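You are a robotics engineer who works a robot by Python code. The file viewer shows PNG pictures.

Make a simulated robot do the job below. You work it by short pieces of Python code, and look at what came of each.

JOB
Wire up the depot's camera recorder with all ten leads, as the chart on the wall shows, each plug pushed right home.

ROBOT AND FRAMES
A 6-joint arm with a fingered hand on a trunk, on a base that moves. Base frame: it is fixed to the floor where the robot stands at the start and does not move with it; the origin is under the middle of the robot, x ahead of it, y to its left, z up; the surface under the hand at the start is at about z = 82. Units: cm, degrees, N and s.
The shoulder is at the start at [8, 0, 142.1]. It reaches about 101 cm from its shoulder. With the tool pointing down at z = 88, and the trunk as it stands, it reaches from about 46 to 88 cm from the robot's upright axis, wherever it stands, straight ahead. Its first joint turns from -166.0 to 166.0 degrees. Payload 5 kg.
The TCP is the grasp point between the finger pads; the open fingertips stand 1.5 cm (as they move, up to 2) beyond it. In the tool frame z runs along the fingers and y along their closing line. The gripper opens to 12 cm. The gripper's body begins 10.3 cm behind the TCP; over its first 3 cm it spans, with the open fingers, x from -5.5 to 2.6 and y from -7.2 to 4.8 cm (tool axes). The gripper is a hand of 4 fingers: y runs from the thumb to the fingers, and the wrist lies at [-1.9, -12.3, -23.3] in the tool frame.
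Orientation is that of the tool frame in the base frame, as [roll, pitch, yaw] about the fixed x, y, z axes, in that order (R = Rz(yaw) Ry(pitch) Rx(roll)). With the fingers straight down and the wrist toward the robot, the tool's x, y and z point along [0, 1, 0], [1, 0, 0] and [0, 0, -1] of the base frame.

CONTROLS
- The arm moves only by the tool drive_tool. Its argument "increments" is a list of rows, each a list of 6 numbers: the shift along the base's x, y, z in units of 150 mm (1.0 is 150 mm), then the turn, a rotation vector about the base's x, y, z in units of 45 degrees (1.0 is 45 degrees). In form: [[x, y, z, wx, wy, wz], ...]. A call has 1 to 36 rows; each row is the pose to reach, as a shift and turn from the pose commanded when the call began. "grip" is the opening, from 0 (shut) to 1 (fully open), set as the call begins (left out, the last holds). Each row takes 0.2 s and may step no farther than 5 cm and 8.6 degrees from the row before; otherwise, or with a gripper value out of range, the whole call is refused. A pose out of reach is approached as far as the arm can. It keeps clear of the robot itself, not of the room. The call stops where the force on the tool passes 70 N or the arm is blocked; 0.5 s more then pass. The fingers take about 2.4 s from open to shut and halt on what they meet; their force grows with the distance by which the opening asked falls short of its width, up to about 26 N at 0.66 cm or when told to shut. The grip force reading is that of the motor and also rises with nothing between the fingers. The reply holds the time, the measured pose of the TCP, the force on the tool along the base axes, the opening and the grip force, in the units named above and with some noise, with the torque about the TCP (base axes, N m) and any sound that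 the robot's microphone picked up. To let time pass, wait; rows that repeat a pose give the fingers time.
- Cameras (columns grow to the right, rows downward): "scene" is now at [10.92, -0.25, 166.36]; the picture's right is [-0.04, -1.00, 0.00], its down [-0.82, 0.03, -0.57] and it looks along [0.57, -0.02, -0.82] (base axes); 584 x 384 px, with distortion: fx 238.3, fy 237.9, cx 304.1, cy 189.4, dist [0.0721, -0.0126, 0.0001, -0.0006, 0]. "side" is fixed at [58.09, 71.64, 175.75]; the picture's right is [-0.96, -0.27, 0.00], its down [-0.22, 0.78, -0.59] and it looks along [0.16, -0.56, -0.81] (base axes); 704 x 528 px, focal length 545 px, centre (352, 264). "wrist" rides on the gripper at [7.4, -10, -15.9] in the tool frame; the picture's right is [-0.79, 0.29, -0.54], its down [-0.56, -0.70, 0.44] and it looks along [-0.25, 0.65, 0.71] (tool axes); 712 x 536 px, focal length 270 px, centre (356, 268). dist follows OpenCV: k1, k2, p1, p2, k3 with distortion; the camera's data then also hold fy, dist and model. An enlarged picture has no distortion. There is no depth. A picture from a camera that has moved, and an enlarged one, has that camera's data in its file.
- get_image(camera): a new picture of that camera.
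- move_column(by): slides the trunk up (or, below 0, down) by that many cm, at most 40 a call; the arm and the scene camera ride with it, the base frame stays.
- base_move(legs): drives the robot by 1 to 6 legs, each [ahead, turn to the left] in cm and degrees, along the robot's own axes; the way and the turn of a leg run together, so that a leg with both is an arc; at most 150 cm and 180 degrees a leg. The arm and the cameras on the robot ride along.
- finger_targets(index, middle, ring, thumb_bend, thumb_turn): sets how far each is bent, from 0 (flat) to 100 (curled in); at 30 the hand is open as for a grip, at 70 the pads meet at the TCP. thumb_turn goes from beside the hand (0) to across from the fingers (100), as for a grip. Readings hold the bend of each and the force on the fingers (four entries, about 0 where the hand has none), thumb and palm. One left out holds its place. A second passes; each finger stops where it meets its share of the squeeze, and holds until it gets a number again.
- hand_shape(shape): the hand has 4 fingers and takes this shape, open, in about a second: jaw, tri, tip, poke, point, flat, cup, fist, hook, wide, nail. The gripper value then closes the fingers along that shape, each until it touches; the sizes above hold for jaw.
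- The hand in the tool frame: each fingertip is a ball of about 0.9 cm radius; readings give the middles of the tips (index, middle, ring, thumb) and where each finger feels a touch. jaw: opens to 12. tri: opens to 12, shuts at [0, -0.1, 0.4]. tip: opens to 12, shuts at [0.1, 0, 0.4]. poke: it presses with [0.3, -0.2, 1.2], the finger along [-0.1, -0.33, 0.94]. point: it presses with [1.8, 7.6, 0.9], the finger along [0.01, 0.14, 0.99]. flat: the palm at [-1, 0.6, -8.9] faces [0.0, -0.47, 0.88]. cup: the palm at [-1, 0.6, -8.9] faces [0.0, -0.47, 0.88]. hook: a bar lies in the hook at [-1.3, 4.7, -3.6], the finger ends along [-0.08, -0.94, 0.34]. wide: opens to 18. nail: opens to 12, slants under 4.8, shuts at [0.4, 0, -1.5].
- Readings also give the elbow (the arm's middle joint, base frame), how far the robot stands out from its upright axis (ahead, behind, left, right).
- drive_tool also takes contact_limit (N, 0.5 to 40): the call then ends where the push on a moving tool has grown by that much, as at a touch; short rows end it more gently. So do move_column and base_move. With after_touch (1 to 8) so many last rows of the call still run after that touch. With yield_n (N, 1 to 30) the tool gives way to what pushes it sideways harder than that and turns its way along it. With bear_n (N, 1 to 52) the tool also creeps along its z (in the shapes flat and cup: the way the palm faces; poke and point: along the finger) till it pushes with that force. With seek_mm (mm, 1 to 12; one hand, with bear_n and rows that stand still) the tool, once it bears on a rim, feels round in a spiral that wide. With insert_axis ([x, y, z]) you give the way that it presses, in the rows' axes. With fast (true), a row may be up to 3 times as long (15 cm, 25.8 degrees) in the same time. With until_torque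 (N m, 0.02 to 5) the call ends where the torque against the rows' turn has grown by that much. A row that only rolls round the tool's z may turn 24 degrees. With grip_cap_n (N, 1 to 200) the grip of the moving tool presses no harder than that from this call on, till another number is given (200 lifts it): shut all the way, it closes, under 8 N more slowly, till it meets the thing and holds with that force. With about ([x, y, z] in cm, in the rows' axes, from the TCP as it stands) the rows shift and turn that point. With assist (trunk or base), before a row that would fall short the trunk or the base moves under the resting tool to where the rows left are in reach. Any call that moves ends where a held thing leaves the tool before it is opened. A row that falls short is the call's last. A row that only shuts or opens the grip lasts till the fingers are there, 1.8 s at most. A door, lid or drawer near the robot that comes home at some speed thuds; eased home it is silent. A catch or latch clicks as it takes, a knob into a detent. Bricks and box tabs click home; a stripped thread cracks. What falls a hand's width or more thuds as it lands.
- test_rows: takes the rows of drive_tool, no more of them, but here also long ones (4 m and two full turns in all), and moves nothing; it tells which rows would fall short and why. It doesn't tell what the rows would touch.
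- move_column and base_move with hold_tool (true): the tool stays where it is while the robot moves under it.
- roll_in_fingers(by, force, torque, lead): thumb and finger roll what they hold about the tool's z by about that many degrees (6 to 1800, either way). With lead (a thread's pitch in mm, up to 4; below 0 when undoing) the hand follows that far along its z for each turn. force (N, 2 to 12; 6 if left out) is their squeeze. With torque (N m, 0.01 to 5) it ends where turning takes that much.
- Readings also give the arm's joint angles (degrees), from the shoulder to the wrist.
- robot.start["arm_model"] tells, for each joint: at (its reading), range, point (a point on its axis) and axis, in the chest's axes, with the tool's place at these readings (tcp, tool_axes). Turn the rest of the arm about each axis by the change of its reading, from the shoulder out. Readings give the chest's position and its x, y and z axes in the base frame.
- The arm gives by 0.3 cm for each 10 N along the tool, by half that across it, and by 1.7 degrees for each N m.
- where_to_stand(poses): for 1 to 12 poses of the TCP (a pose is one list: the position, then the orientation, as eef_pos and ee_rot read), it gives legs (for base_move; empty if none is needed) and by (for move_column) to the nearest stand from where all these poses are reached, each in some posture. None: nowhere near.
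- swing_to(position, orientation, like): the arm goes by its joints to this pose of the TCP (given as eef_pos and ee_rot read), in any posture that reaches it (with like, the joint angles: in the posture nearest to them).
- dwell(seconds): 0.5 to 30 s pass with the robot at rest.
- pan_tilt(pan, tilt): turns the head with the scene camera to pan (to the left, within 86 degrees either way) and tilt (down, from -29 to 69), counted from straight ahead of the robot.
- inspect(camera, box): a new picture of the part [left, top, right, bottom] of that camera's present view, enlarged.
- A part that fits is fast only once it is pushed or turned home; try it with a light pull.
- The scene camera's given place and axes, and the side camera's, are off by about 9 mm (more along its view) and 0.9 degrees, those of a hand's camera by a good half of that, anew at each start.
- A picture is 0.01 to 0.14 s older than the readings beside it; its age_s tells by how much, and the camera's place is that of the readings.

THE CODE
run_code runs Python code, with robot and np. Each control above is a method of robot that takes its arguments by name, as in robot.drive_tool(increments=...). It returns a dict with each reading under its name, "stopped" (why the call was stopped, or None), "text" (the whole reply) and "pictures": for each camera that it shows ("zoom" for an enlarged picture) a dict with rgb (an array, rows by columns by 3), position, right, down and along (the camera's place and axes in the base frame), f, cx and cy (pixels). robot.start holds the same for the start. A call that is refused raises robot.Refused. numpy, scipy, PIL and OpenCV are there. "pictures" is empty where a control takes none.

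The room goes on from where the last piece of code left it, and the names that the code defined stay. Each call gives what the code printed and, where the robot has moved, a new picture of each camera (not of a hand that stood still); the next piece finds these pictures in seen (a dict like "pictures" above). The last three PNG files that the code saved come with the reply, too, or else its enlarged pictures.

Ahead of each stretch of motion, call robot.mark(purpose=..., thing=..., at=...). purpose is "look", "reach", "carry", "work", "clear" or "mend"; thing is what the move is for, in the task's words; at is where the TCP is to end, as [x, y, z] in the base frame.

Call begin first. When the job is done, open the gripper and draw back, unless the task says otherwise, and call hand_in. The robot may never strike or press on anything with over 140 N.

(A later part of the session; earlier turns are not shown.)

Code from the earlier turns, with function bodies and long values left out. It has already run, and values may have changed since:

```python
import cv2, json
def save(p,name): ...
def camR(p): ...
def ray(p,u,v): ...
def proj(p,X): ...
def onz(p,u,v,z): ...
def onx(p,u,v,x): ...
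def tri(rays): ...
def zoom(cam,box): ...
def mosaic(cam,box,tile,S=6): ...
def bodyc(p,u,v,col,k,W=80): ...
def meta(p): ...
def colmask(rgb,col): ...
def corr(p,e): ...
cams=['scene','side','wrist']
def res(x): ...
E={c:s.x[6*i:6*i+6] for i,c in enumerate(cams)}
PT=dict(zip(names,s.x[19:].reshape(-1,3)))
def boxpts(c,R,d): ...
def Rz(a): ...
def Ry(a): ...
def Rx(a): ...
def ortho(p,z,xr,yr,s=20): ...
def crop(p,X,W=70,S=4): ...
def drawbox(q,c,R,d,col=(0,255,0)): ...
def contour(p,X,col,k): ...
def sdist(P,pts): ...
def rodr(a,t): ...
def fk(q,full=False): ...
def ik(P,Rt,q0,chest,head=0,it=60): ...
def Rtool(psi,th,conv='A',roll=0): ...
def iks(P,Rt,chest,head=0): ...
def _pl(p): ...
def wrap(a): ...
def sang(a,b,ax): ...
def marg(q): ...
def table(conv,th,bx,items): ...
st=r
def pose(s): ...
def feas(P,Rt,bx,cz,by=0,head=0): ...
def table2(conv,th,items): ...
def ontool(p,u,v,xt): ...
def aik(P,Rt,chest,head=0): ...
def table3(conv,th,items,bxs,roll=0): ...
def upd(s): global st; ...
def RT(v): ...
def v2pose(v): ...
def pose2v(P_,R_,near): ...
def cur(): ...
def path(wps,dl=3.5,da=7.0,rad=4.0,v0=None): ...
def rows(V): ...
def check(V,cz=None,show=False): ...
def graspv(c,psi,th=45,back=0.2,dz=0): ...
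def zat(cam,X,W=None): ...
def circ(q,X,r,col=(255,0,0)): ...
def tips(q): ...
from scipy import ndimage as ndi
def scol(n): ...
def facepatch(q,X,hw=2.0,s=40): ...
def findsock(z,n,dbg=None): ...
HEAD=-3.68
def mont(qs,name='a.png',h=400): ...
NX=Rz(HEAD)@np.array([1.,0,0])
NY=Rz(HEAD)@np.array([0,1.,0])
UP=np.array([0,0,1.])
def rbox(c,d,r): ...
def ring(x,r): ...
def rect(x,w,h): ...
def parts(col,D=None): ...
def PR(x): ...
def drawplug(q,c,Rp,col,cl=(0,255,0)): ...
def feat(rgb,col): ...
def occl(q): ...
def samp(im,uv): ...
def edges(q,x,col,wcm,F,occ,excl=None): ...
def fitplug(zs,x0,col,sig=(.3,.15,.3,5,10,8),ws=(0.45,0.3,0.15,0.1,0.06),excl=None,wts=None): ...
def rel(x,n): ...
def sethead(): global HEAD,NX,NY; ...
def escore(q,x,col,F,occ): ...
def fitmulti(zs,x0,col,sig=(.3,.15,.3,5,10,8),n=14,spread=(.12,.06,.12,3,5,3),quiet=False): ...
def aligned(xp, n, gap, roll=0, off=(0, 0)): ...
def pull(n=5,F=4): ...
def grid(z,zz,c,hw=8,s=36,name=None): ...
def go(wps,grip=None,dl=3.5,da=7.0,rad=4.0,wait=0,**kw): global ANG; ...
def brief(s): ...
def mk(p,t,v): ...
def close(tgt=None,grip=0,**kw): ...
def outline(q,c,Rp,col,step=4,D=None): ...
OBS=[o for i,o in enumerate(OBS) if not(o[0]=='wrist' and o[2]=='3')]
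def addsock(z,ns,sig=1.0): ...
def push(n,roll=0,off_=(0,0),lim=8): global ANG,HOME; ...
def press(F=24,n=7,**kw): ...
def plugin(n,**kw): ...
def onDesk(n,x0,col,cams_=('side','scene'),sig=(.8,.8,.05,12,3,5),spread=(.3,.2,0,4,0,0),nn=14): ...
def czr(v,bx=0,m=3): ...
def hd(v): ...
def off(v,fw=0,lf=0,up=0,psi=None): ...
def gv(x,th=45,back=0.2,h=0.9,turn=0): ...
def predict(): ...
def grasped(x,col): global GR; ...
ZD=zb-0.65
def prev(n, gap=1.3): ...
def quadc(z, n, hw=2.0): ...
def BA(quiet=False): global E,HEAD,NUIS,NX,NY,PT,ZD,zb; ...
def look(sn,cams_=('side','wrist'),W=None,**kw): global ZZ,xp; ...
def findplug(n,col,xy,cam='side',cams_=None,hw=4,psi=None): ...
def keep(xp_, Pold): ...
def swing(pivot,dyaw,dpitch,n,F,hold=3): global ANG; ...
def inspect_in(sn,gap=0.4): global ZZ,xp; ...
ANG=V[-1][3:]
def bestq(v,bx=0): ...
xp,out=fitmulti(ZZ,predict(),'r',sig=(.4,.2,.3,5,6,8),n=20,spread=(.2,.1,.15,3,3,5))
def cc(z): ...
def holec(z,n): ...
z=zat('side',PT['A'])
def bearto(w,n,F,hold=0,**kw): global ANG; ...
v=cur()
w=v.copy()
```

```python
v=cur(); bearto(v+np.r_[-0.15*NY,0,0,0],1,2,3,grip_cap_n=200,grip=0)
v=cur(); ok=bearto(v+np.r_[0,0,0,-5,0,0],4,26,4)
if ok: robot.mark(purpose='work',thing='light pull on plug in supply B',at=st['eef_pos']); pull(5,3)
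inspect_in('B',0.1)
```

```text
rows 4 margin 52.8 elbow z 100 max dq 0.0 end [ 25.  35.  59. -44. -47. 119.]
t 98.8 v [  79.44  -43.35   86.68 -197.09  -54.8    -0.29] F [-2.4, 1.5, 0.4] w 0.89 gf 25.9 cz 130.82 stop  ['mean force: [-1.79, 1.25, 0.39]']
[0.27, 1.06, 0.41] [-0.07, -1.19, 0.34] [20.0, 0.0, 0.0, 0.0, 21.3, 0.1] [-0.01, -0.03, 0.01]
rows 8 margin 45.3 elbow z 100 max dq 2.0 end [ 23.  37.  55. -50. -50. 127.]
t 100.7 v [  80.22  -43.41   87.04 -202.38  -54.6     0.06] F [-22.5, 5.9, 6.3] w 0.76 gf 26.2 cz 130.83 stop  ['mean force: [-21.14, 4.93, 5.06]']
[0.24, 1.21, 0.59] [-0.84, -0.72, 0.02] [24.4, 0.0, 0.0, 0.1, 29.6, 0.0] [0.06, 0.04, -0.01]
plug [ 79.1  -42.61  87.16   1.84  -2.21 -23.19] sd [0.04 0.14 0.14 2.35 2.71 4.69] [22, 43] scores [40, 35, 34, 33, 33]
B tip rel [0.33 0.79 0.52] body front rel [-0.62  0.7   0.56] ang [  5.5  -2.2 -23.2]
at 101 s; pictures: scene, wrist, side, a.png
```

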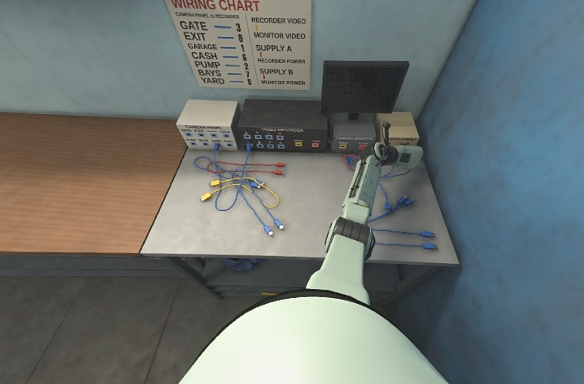

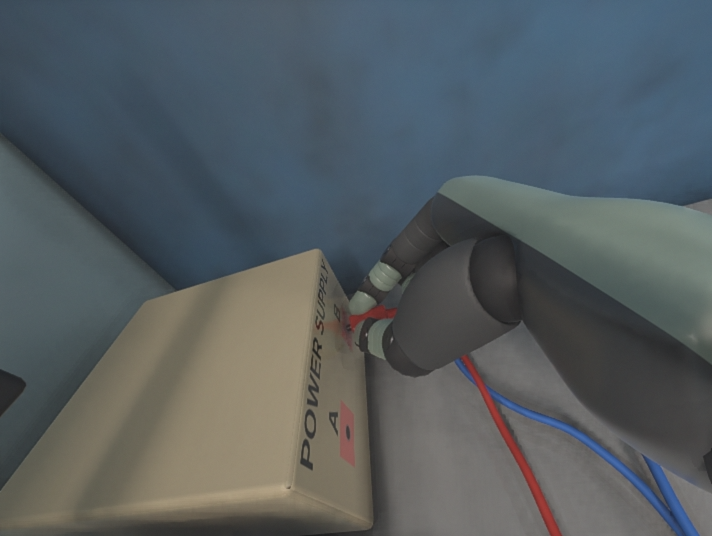

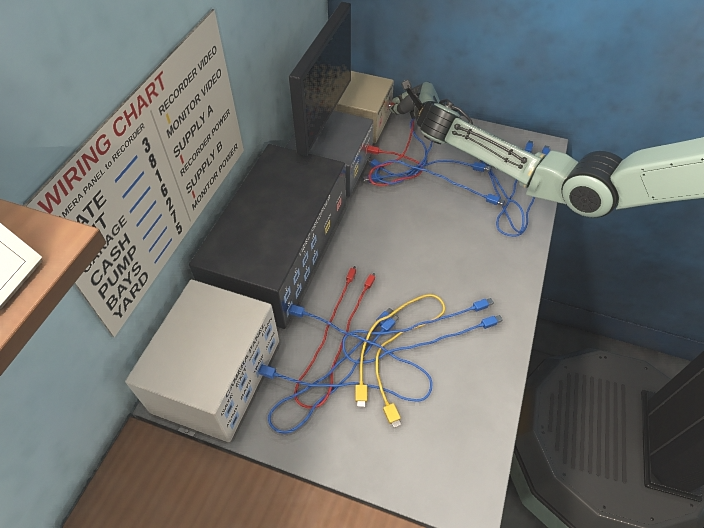

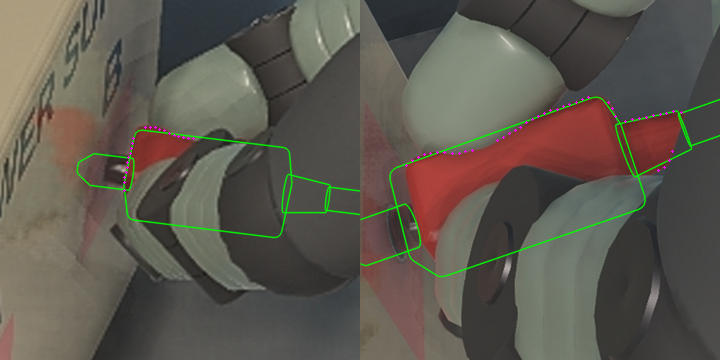

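```python
robot.mark(purpose='mend',thing='regrip red plug in supply B',at=st['eef_pos'])
v=cur(); bearto(v+np.r_[0.1*NY-0.15*UP,6,0,0],3,2,2,grip_cap_n=2,grip=0)
upd(robot.drive_tool(increments=[[0]*6],grip=0.18)); brief(st)
inspect_in('B',0.5)
```

```text
rows 5 margin 46.4 elbow z 101 max dq 3.0 end [ 25.  37.  56. -45. -45. 120.]
t 102.2 v [  79.91  -43.34   86.71 -195.9   -55.     -0.  ] F [-3.3, 0.1, 3.6] w 0.49 gf 1.9 cz 130.88 stop  ['mean force: [-4.07, -0.09, 3.39]']
[0.24, 1.21, 0.59] [-0.3, -1.22, 0.27] [3.7, 0.0, 0.0, 0.0, 5.8, 0.0] [-0.04, 0.02, 0.03]
t 104.7 v [  79.62  -43.41   86.55 -195.9   -54.6     0.  ] F [-5.6, -0.7, -2.1] w 2.26 gf 0.1 cz 130.88 stop  ['mean force: [-2.67, -0.22, -0.35]']
plug [ 79.28 -42.89  86.71  -3.83   2.88 -16.58] sd [0.02 0.05 0.04 2.46 2.48 4.87] [39, 49] scores [80, 76, 76, 75, 70]
B tip rel [0.53 0.29 0.28] body front rel [-0.42  0.3   0.23] ang [ -0.2   2.9 -16.6]
at 105 s; pictures: scene, wrist, side, a.png
```

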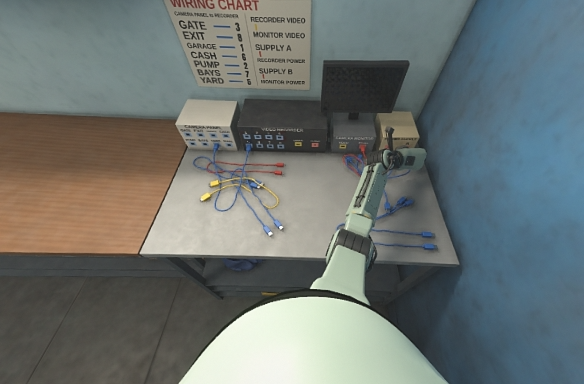

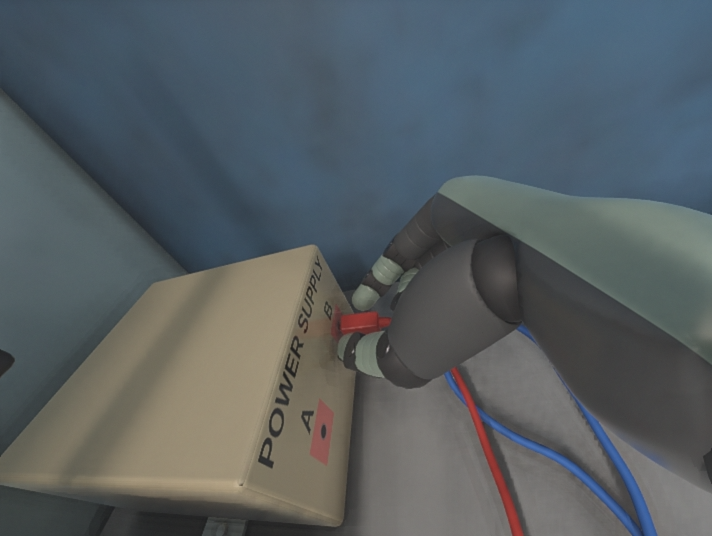

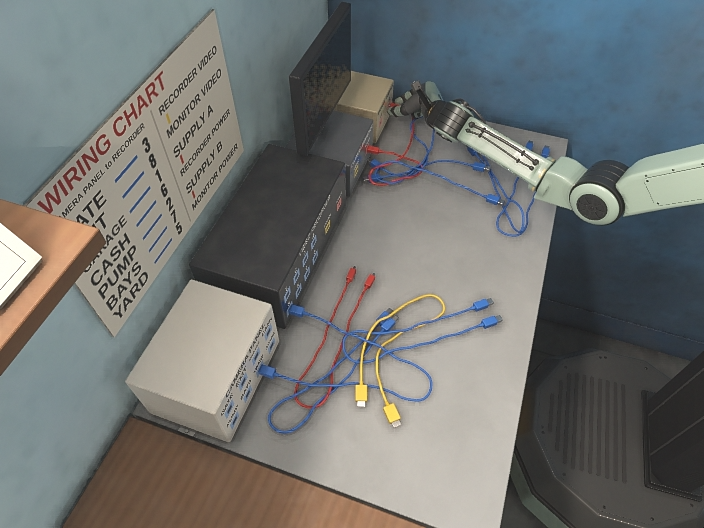

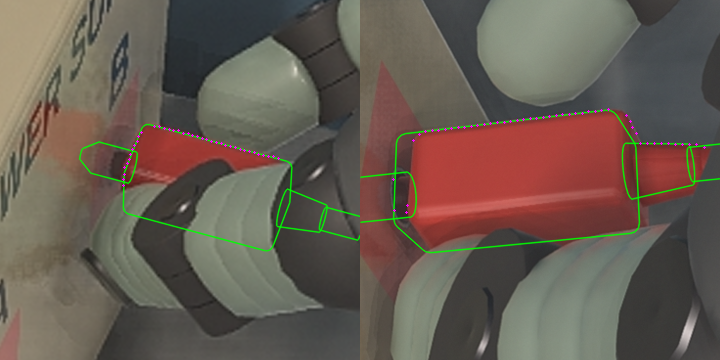

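```python
w=np.r_[PT['B']-(0.48+1.4+0.65)*NX+0.1*UP,HEAD-180-6,-56,0]
go([w],dl=0.8); close(grip=0)
upd(robot.drive_tool(increments=[[0]*6]*2)); print(st['fingertips'][0],st['fingertips'][3],st['finger forces'])
HOME=cur()+np.r_[0.5*NX,0,0,0]; mk('work','push red plug home in supply B',HOME)
v=cur(); ok=bearto(v+np.r_[0.33*NY+0.35*UP,-15,0,0],5,28,3)
if ok: robot.mark(purpose='work',thing='light pull on plug in supply B',at=st['eef_pos']); pull(5,3)
inspect_in('B',0.1)
```

```text
rows 3 margin 57.4 elbow z 98 max dq 6.0 end [ 28.  32.  65. -34. -40. 107.]
t 105.8 v [  78.9   -42.89   86.69 -189.78  -56.5    -0.28] F [0.4, -0.3, 0.5] w 2.02 gf 0.1 cz 130.92 stop  []
t 107.0 v [  78.91  -43.03   86.67 -189.88  -56.5    -0.28] F [-1.2, -1.5, -0.1] w 0.33 gf 1.7 cz 130.92 stop  ['mean force: [-0.69, -0.75, 0.14]']
[4.8, 0.0, 0.0, 0.0, 2.8, 0.1] [0.26, 1.3, 0.59] [-0.06, -1.5, 0.39]
[0.26, 1.3, 0.59] [-0.06, -1.5, 0.39] [5.3, 0.0, 0.0, 0.0, 3.0, 0.0]
rows 8 margin 40.4 elbow z 99 max dq 5.0 end [ 22.  37.  56. -53. -52. 132.]
t 109.5 v [  80.49  -42.78   87.04 -204.54  -55.5    -0.11] F [-23.5, 4.6, 5.6] w 0.49 gf 2.0 cz 130.78 stop  ['mean force: [-21.98, 3.31, 3.87]']
[0.18, 1.57, 0.72] [-0.82, -0.86, 0.11] [7.0, 0.0, 0.1, 0.0, 24.7, 0.1] [0.1, 0.19, 0.17]
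plug [ 79.32 -42.54  87.02 -10.67  -7.82 -12.7 ] sd [0.02 0.09 0.08 2.3  2.38 5.07] [29, 52] scores [58, 57, 57, 57, 57]
B tip rel [0.52 0.37 0.15] body front rel [-0.42  0.49  0.28] ang [ -7.   -7.8 -12.7]
at 109 s; pictures: scene, wrist, side, a.png
```

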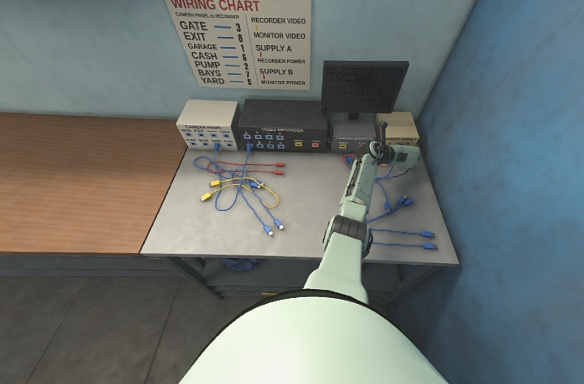

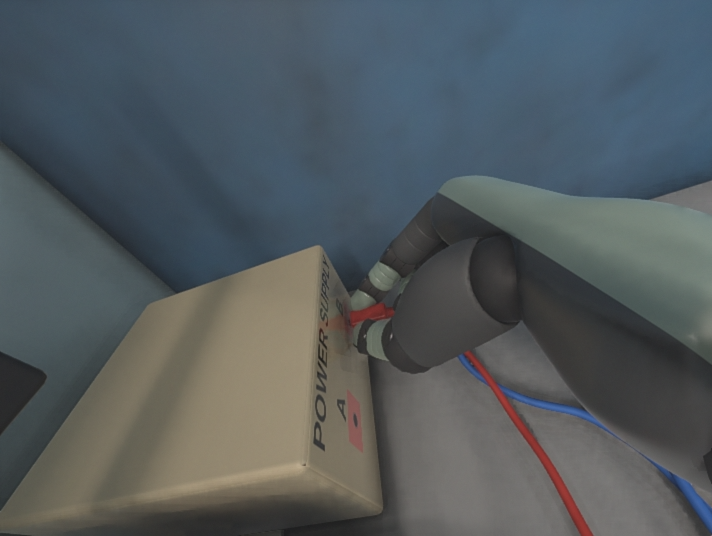

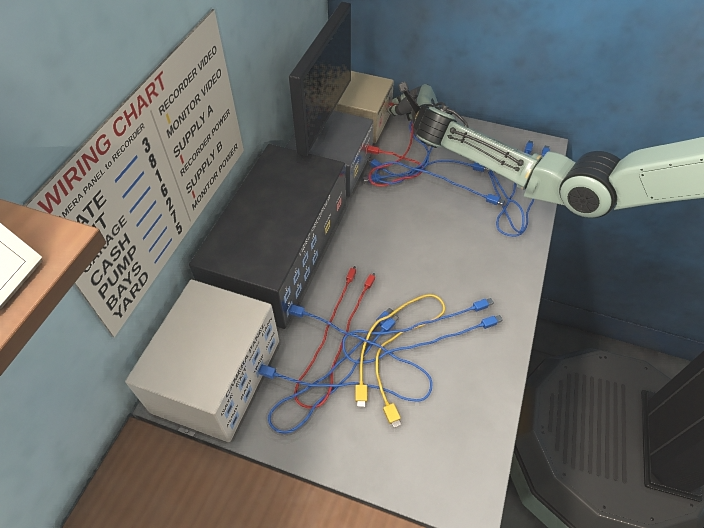

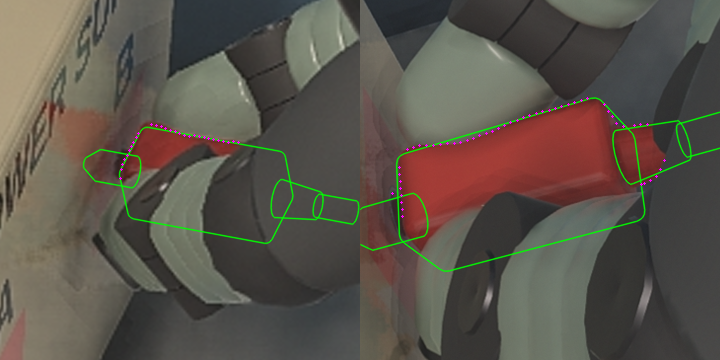

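```python
robot.mark(purpose='mend',thing='regrip red plug in supply B',at=st['eef_pos'])
w=np.r_[PT['B']-(0.48+1.4+0.7)*NX+0.1*UP,HEAD-180-6,-56,0]
go([w],dl=0.8,da=5,grip=0.18,wait=1,grip_cap_n=200)
inspect_in('B',0.5); print(cur()-w)
```

```text
rows 6 margin 38.8 elbow z 98 max dq 8.0 end [ 28.  32.  64. -35. -40. 107.]
t 113.2 v [  79.32  -43.16   86.51 -189.53  -56.7     0.22] F [-4.5, -0.1, -1.2] w 2.58 gf 0.1 cz 130.87 stop  []
plug [ 79.34 -42.77  86.73  -9.03  -1.21 -10.48] sd [0.02 0.03 0.03 1.09 1.58 3.03] [47, 62] scores [94, 93, 93, 93, 93]
B tip rel [0.58 0.2  0.13] body front rel [-0.37  0.29  0.15] ang [ -5.4  -1.2 -10.5]
[ 0.824 -0.02  -0.139  0.123 -0.701  0.22 ]
at 113 s; pictures: scene, wrist, side, a.png
```

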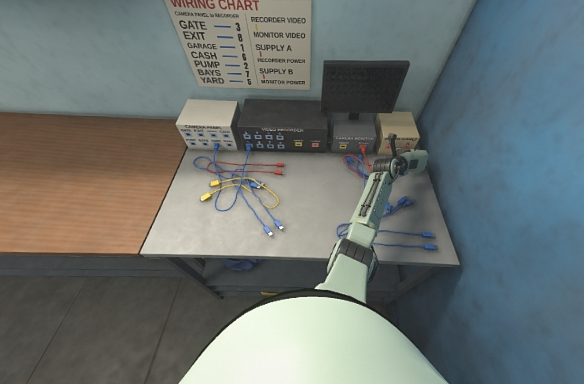

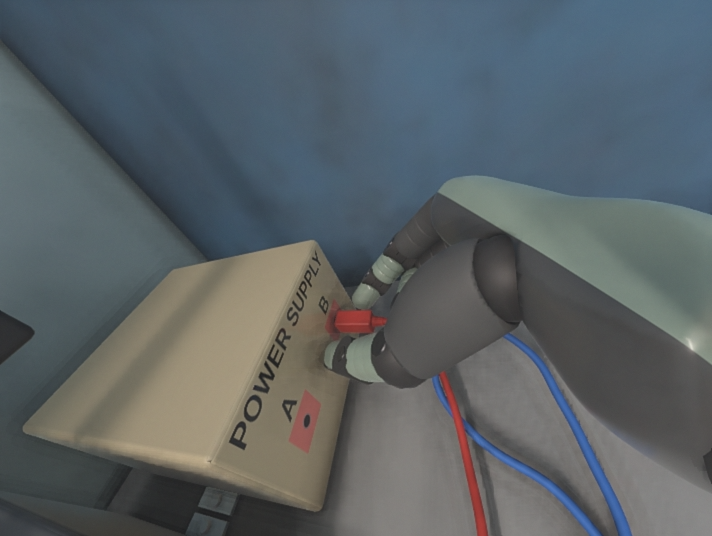

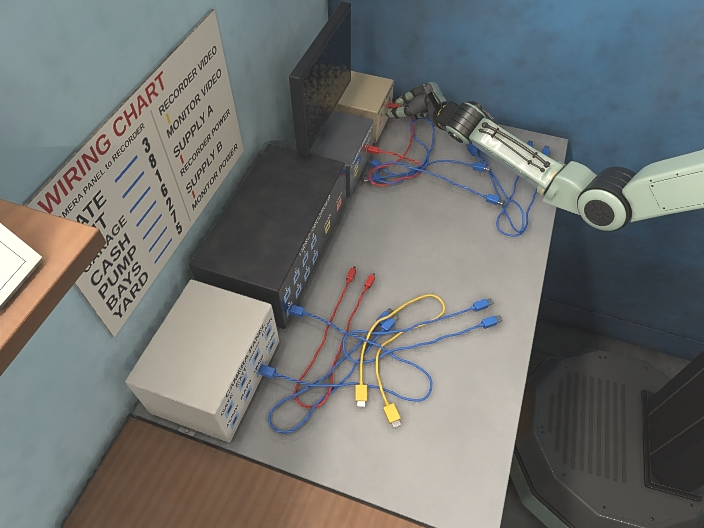

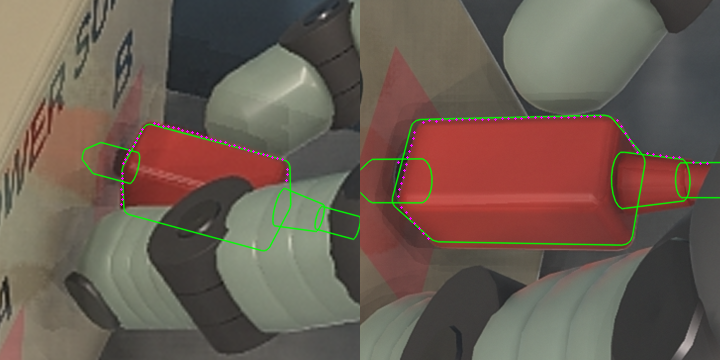

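```python
go([w+np.r_[-0.15*NX,0,0,0]],dl=0.8); print(cur()-w)
close(grip=0,grip_cap_n=200)
inspect_in('B',0.5)
```

```text
rows 3 margin 60.8 elbow z 98 max dq 1.0 end [ 28.  32.  65. -34. -40. 107.]
t 114.4 v [  78.51  -43.09   86.6  -189.68  -56.3    -0.28] F [-0.4, 0.5, 0.3] w 2.3 gf 0.0 cz 130.87 stop  []
[ 0.013  0.05  -0.052 -0.027 -0.301 -0.277]
t 115.9 v [  78.55  -43.09   86.63 -189.75  -56.3    -0.17] F [0.7, 0.3, -0.3] w 0.7 gf 26.2 cz 130.87 stop  ['mean force: [0.08, 0.17, 0.07]']
[24.0, 0.0, 0.0, 0.1, 24.3, 0.1] [0.18, 1.24, 0.46] [0.02, -1.38, 0.34]
plug [ 79.35 -42.96  86.67  -4.34   1.63 -18.75] sd [0.02 0.04 0.04 1.22 1.56 2.26] [55, 53] scores [87, 86, 86, 86, 86]
B tip rel [0.62 0.2  0.18] body front rel [-0.33  0.21  0.16] ang [ -0.7   1.6 -18.7]
at 116 s; pictures: scene, wrist, side, a.png
```

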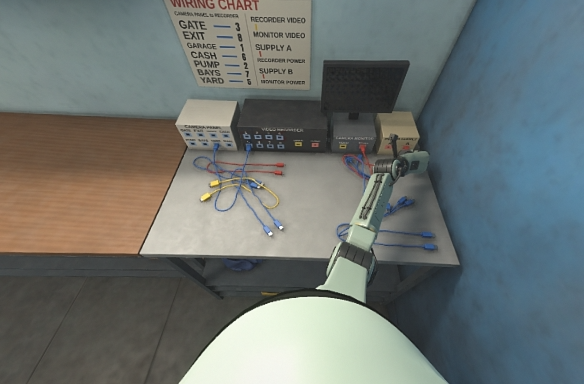

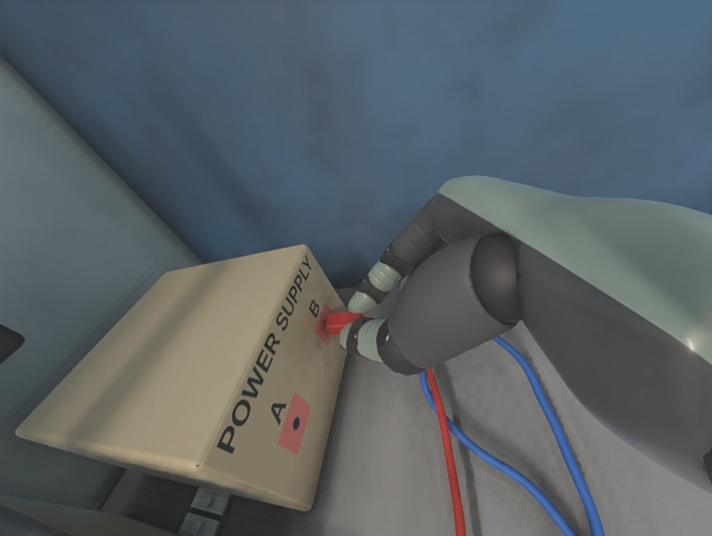

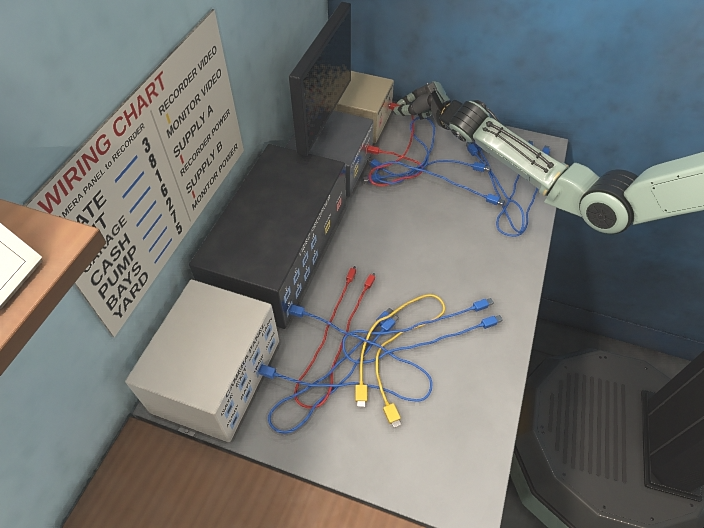

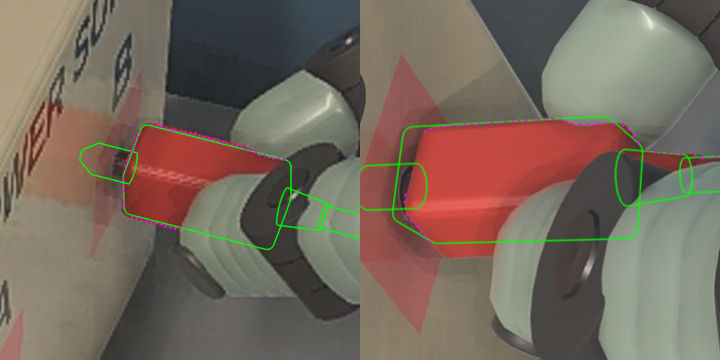

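```python
HOME=cur()+np.r_[0.4*NX,0,0,0]; mk('work','push red plug home in supply B',HOME)
v=cur(); ok=bearto(v+np.r_[0.3*NY+0.3*UP,-14,0,0],5,27,3)
if ok: robot.mark(purpose='work',thing='light pull on plug in supply B',at=st['eef_pos']); pull(5,3)
inspect_in('B',0.1)
```

```text
rows 8 margin 42.7 elbow z 99 max dq 5.0 end [ 22.  36.  58. -52. -52. 129.]
t 117.8 v [  79.47  -43.07   87.02 -204.57  -55.5    -0.23] F [-23.3, 6.9, 2.7] w 0.81 gf 26.5 cz 130.85 stop  ['mean force: [-21.33, 4.79, 1.78]', 'heard: snap']
[0.23, 1.41, 0.47] [-0.72, -0.87, 0.07] [26.0, 0.0, 0.0, 0.0, 30.1, 0.0] [0.07, 0.06, -0.04]
t 119.0 v [  79.07  -42.85   86.89 -203.7   -56.     -0.34] F [3.3, -0.3, -0.7] w 0.72 gf 26.3 cz 130.77 stop  ['mean force: [-3.61, -0.03, 0.53]']
pull adv [-0.42  0.19 -0.14]
plug [ 79.63 -43.26  86.43  -5.62   1.16 -12.06] sd [0.02 0.06 0.06 1.68 2.03 3.71] [46, 59] scores [96, 96, 95, 95, 95]
B tip rel [ 0.9  -0.13 -0.07] body front rel [-0.05 -0.09 -0.09] ang [ -2.    1.2 -12.1]
at 119 s; pictures: scene, wrist, side, a.png
```

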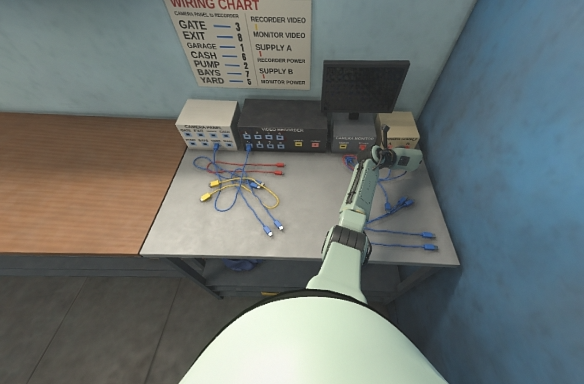

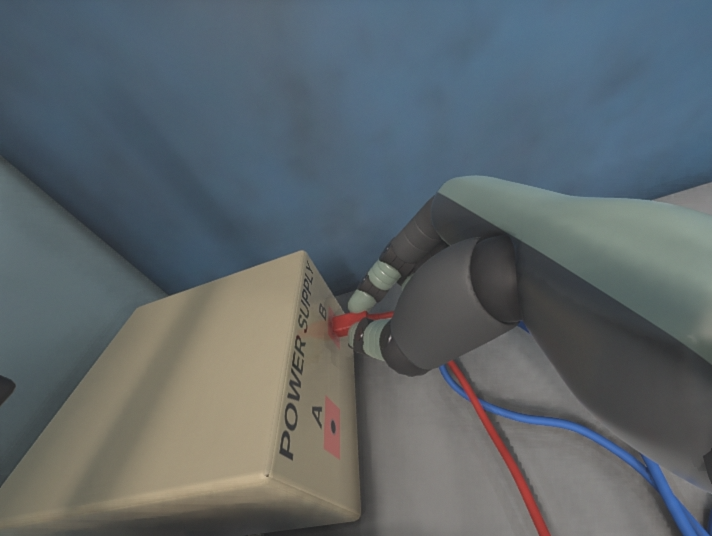

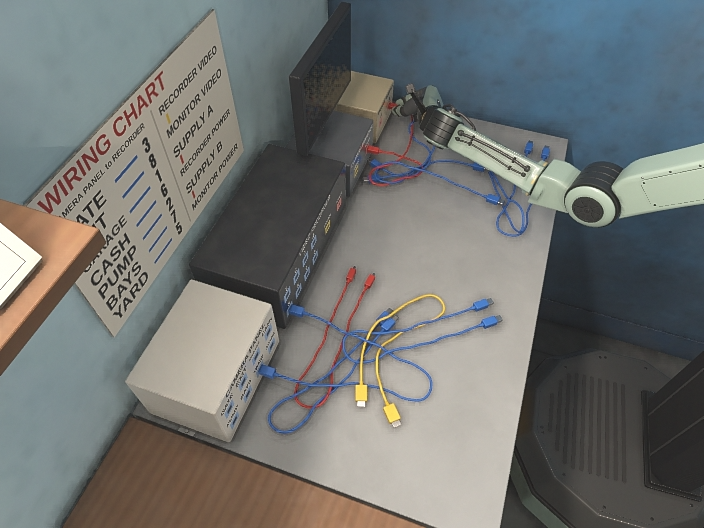

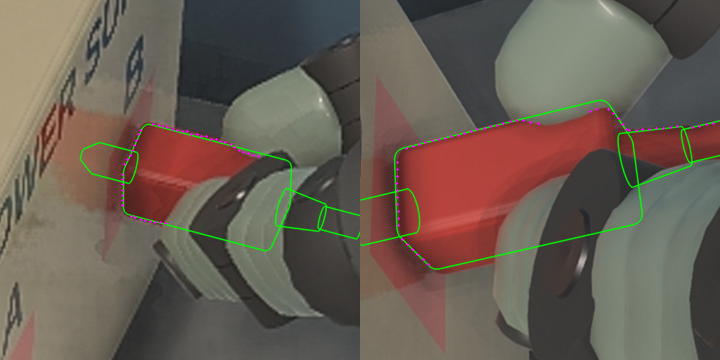

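```python
save(zoom('side',[345,115,462,203]),'a.png'); save(zoom('side',[425,130,555,245]),'b.png')
```

```text
at 119 s; pictures: a.png, b.png
```

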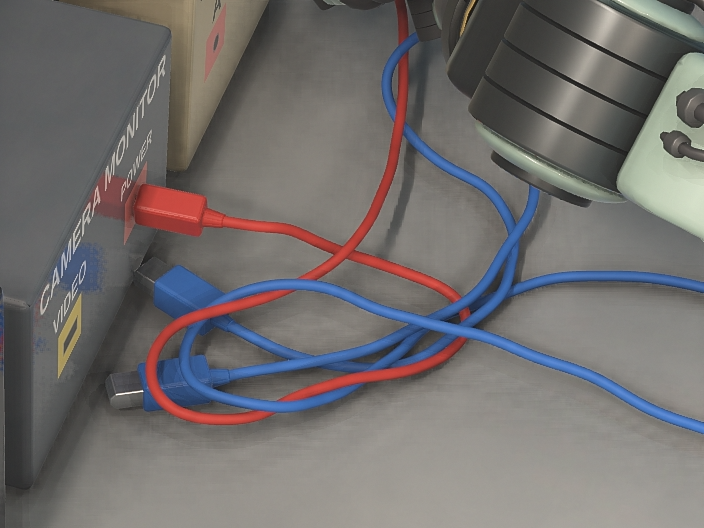

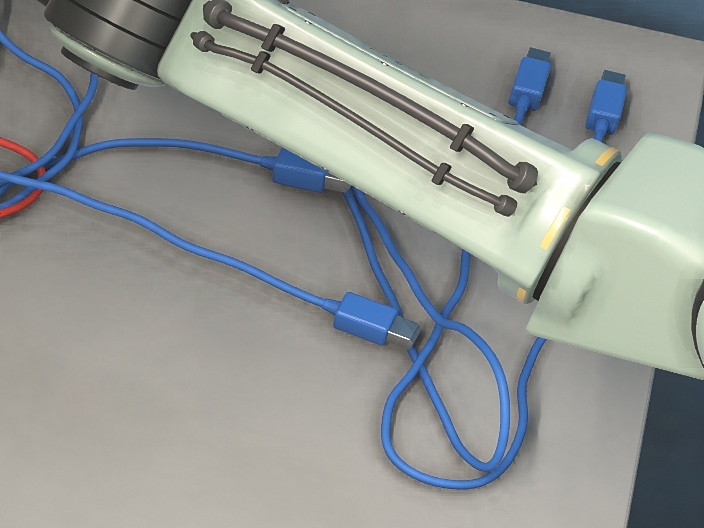

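```python
zf=robot.get_image(camera='side')['pictures']['side']; zf['cam']='side'
def sxy(u,v): return onz(cc(zf),u,v,ZD+0.65)[:2]
outs=[]
for n,uv in [('B5b',(425+365*130/704,130+318*130/704)),('B4a',(345+178*117/704,115+382*117/704)),('B4b',(345+186*117/704,115+292*117/704))]:
    xy=sxy(*uv); print(n,xy)
x,out=findplug('B5b','b',sxy(425+365*130/704,130+318*130/704)); mont(out,h=260)
for th in (35,40,45):
    for d in (0,10): print(th,d,bestq(np.r_[x[:2],83.2,x[3]%360-360+d,th,0]),czr(np.r_[x[:2],83.2,x[3]%360-360+d,th,0]))
print('A',czr(gv(x,-36)))
```

```text
B5b [ 51.348 -24.576]
B4a [ 78.84  -20.272]
B4b [ 79.807 -25.334]
plug [ 50.87 -21.19  82.87 171.87  -5.41   9.21] sd [0.01 0.04 0.04 1.13 1.13 1.64] [133] scores [137, 137, 136, 136, 136]
35 0 (np.float64(17.8), 151, array([ 11.,  38.,  28., -39., -97.,  82.])) (144, 152)
35 10 (np.float64(22.5), 153, array([  9.,  33.,  33., -43., -93.,  76.])) (141, 154)
40 0 (np.float64(13.3), 148, array([  11.,   41.,   26.,  140.,  102., -102.])) (144, 148)
40 10 (np.float64(17.4), 151, array([   9.,   38.,   25.,  137.,   95., -105.])) (142, 151)
45 0 (np.float64(9.9), 145, array([  11.,   45.,   21.,  -40., -105.,   75.])) (143, 145)
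45 10 (np.float64(15.3), 148, array([  8.,  41.,  23., -44., -99.,  71.])) (142, 148)
A None
at 119 s; pictures: a.png
```

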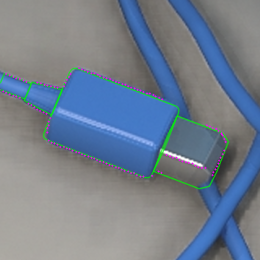

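```python
g=np.r_[gv(x,43,back=0.35,h=0.9)[:3],-185,43,0]
v=cur(); c1=off(v,-3.5,0.5,3,HEAD)+[0,0,0,4,4,0]
v0=c1+[0,0,15,0,0,0]
wp=[np.r_[63,-29,97,-190,-5,0],off(g,-1,0,4.5)+[0,0,0,0,-8,0],off(g,0,0,2.0)]
assert check(path(wp,v0=v0),146)
mk('clear','plug in supply B',c1); go([c1],grip=0.2,wait=2,dl=2)
mk('reach','blue lead plug for BAYS',wp[-1]); upd(robot.move_column(by=15)); brief(st)
go(wp)
def both(n,x0,cams_):
    zs=[zat(c,np.array(x0[:3])) for c in cams_]; r_=[]
    for ro,hh in ((0,0.65),(90,0.75)):
        xx,out=fitmulti(zs,np.r_[x0[:2],ZD+hh,x0[3],0,ro],'b',sig=(.4,.4,.15,6,6,10),spread=(.12,.12,.05,3,2,4),n=10); r_+=out
    return r_
mont(both('B5b',x,('side','scene','wrist'))[:3],h=300)
```

```text
rows 16 margin 2.9 elbow z 112 max dq 10.0 end [  10.   38.   38.  -43. -109.   68.]
rows 7 margin 42.7 elbow z 98 max dq 6.0 end [ 24.  31.  74. -40. -59. 111.]
t 121.4 v [  75.47  -42.09   90.14 -200.    -52.1     0.  ] F [-0.6, 0.0, -0.6] w 2.67 gf 0.1 cz 130.88 stop  []
t 123.8 v [  75.52  -42.04  104.91 -199.96  -51.9     0.12] F [1.1, 0.4, 1.2] w 2.67 gf 0.1 cz 145.75 stop  []
rows 16 margin 2.4 elbow z 112 max dq 10.0 end [  10.   37.   40.  -43. -110.   67.]
t 127.5 v [  51.11  -21.43   85.31 -185.26   43.      0.15] F [0.3, 0.0, 0.2] w 2.67 gf 0.1 cz 145.81 stop  []
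plug [ 50.89 -21.22  82.77 165.92   0.84   4.98] sd [0.01 0.01 0.01 0.31 0.42 0.78] [61, 65, 121] scores [200, 200, 199, 198, 198]
plug [ 50.87 -21.2   82.82 164.66   3.05  82.22] sd [0.01 0.01 0.01 0.35 0.48 0.87] [58, 60, 99] scores [149, 146, 146, 146, 146]
at 127 s; pictures: scene, wrist, side, a.png
```

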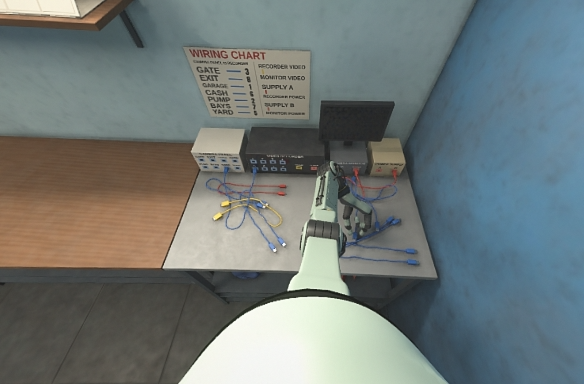

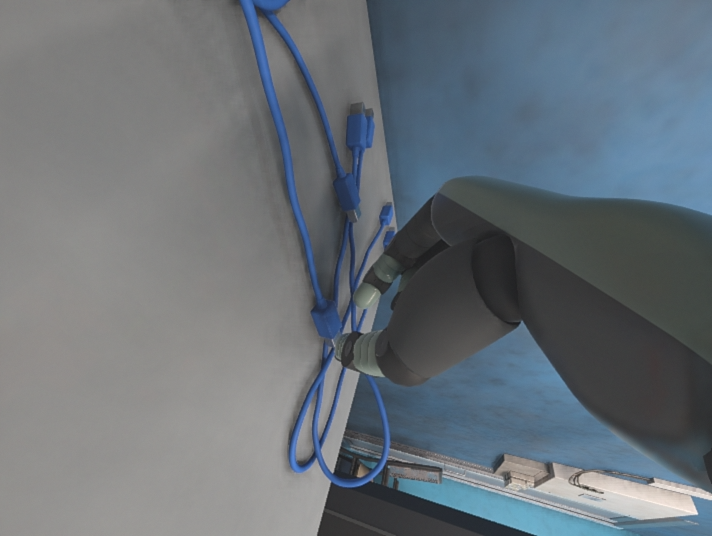

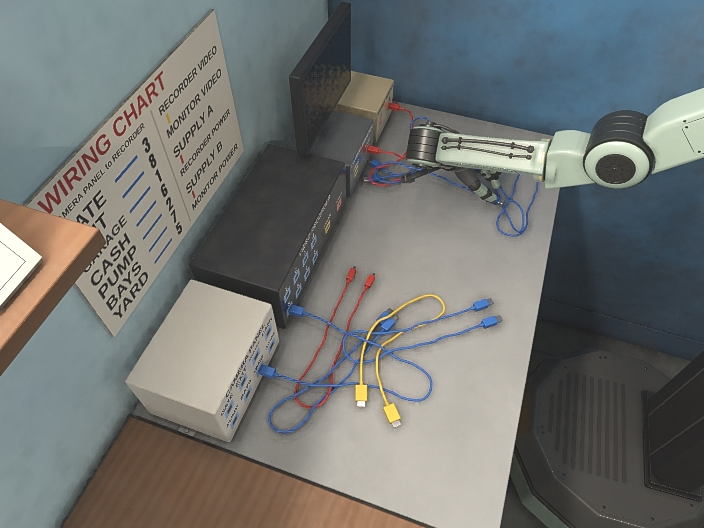

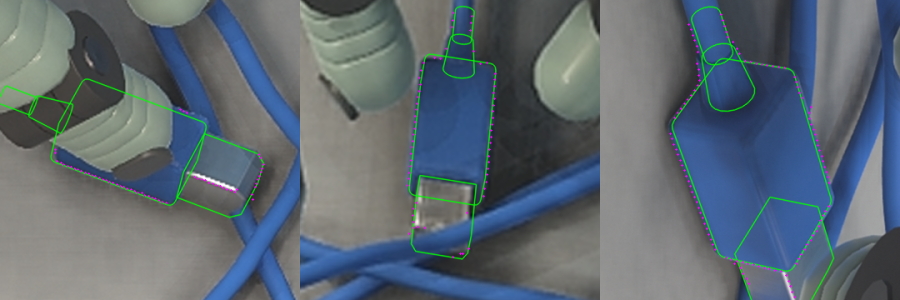

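```python
x=np.r_[50.89,-21.22,82.77,165.9,0,0]; ZD=82.13
g=np.r_[gv(x,43,back=0.45,h=0.95)[:3],-190,42,0]
mk('reach','blue lead plug for BAYS',g); go([g],dl=1.0,contact_limit=3,grip=0.19); print(st['finger forces'],st.get('touch'))
close(); grasped(x,'b')
ZZ=[zat(c,cur()[:3]) for c in cams]
xp,out=fitmulti(ZZ,predict(),'b',sig=(.4,.2,.3,5,6,8),n=12,spread=(.2,.1,.15,3,3,5)); mont(out,h=260)
P_,R_=pose(st); T=np.array(st['fingertips']); mid=P_+R_@(T[0]+T[3])/2; print(PR(xp)[1].T@(xp[:3]-mid))
```

```text
rows 5 margin 5.7 elbow z 116 max dq 6.0 end [  11.   46.   19.  -39. -103.   79.]
t 129.5 v [  51.47  -21.32   83.04 -190.2    41.9    -0.  ] F [1.0, -0.1, 0.2] w 2.51 gf 0.2 cz 145.8 stop stopped in row 5: the force on the tool changed by as much as was asked; the commanded pose now lies on the ro []
[0.2, 0.0, 0.0, 0.0, 0.0, 0.0] None
t 131.0 v [  51.47  -21.3    83.08 -190.23   41.9     0.07] F [-0.4, -0.8, 2.9] w 1.16 gf 25.8 cz 145.81 stop  ['mean force: [-0.35, -0.87, 2.05]']
[25.5, 0.1, 0.0, 0.1, 23.0, 0.0] [0.25, 1.46, 0.47] [0.07, -1.37, 0.28]
{'th': np.float64(41.90004337790599), 'a': array([-0.744, -0.   ,  0.668]), 'back': 0.5798515830166581, 'h': np.float64(0.2983120354559645), 'col': 'b'} [ 51.007 -21.233  82.777 169.909  -0.013  -5.207]
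plug [ 50.95 -21.27  82.82 170.4    3.68  -2.45] sd [0.01 0.01 0.01 0.53 0.53 1.05] [40, 65, 53] scores [153, 153, 151, 150, 150]
[ 0.607  0.03  -0.291]
at 131 s; pictures: scene, wrist, side, a.png
```

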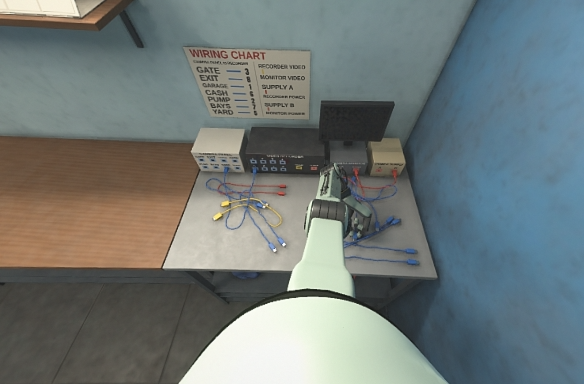

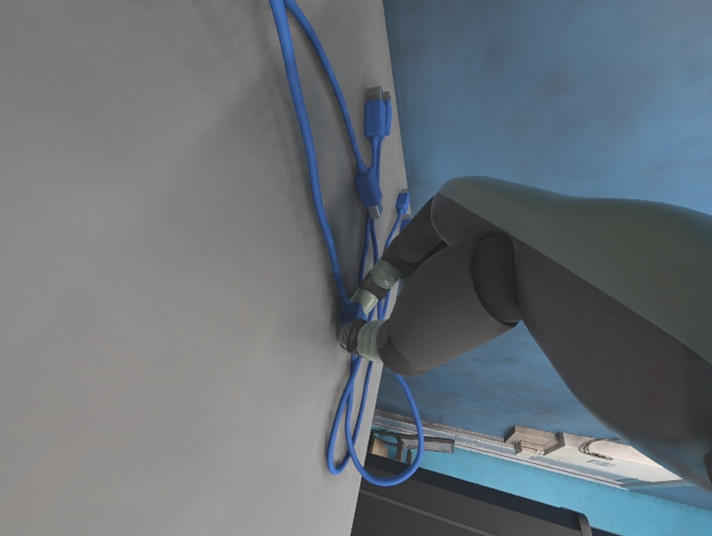

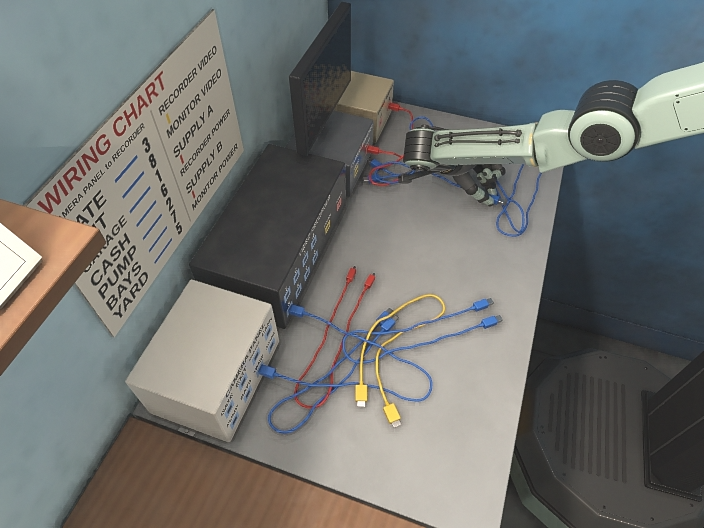

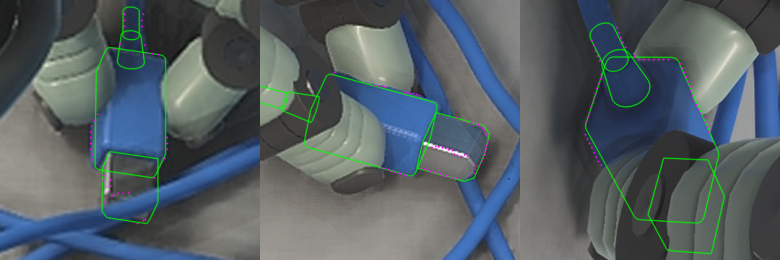

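```python
GR['back']=0.55
wp=[np.r_[53,-21,86,-178,42,0],np.r_[59,-17,95,-100,42,0],np.r_[62,-6,96,-10,42,0],np.r_[64,10,96,35,42,0]]
V=path(wp,dl=2.2); check(V)
mk('carry','blue lead plug to BAYS',np.r_[PT['BAYS']-4*NX,HEAD,45,0]); go(wp,dl=2.2)
def tangle(box,name='a.png'): save(zoom('side',box),name)
tangle([335,110,535,260])
```

```text
rows 35 margin 7.6 elbow z 105 max dq 11.0 end [   9.   21.   85.   55. -102. -135.]
rows 35 margin 7.6 elbow z 105 max dq 11.0 end [   9.   21.   85.   55. -102. -135.]
t 138.5 v [63.89 10.03 96.03 35.3  41.8  -0.22] F [1.1, 0.1, -0.4] w 0.97 gf 11.9 cz 145.81 stop  []
at 139 s; pictures: scene, wrist, side, a.png
```

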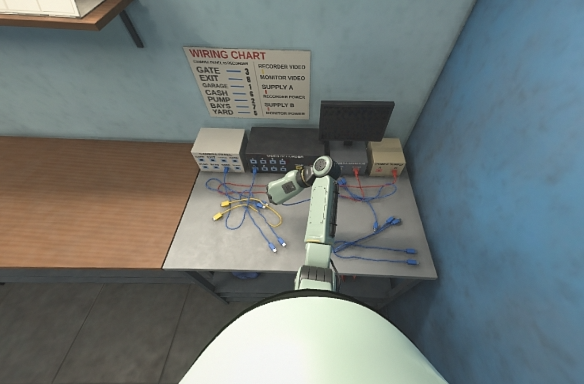

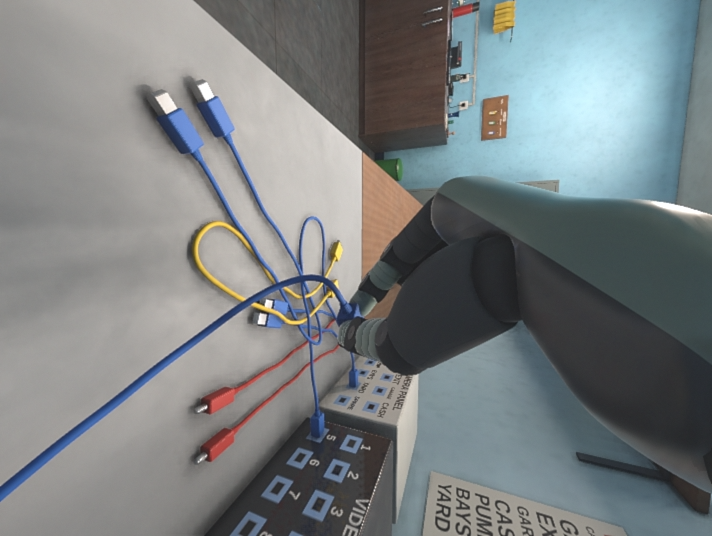

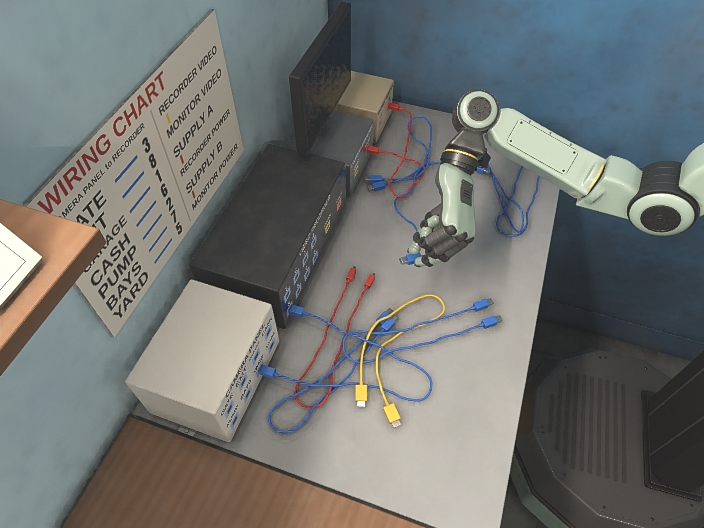

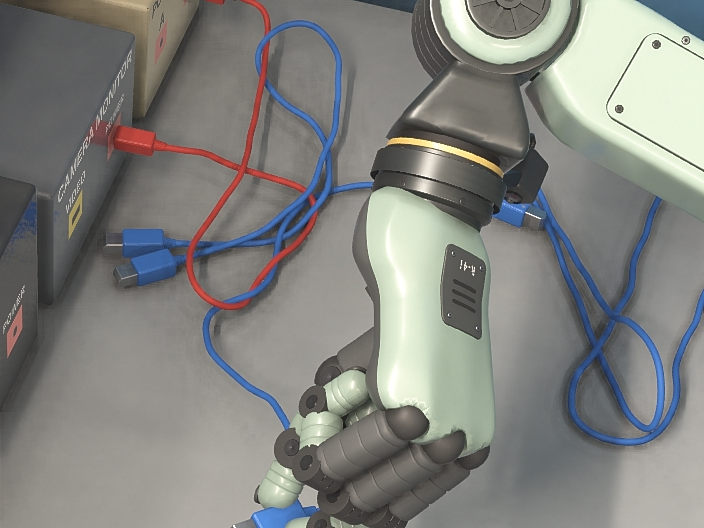

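```python
go([np.r_[66,28,96,45,42,0]],dl=1.5,contact_limit=5)
tangle([335,110,535,260])
```

```text
rows 15 margin 13.4 elbow z 109 max dq 1.0 end [  -9.   29.   72.   53.  -92. -134.]
t 149.1 v [66.17 28.13 96.06 44.9  42.    0.22] F [0.2, -0.5, -0.7] w 1.12 gf 11.9 cz 145.81 stop  []
at 149 s; pictures: scene, wrist, side, a.png
```

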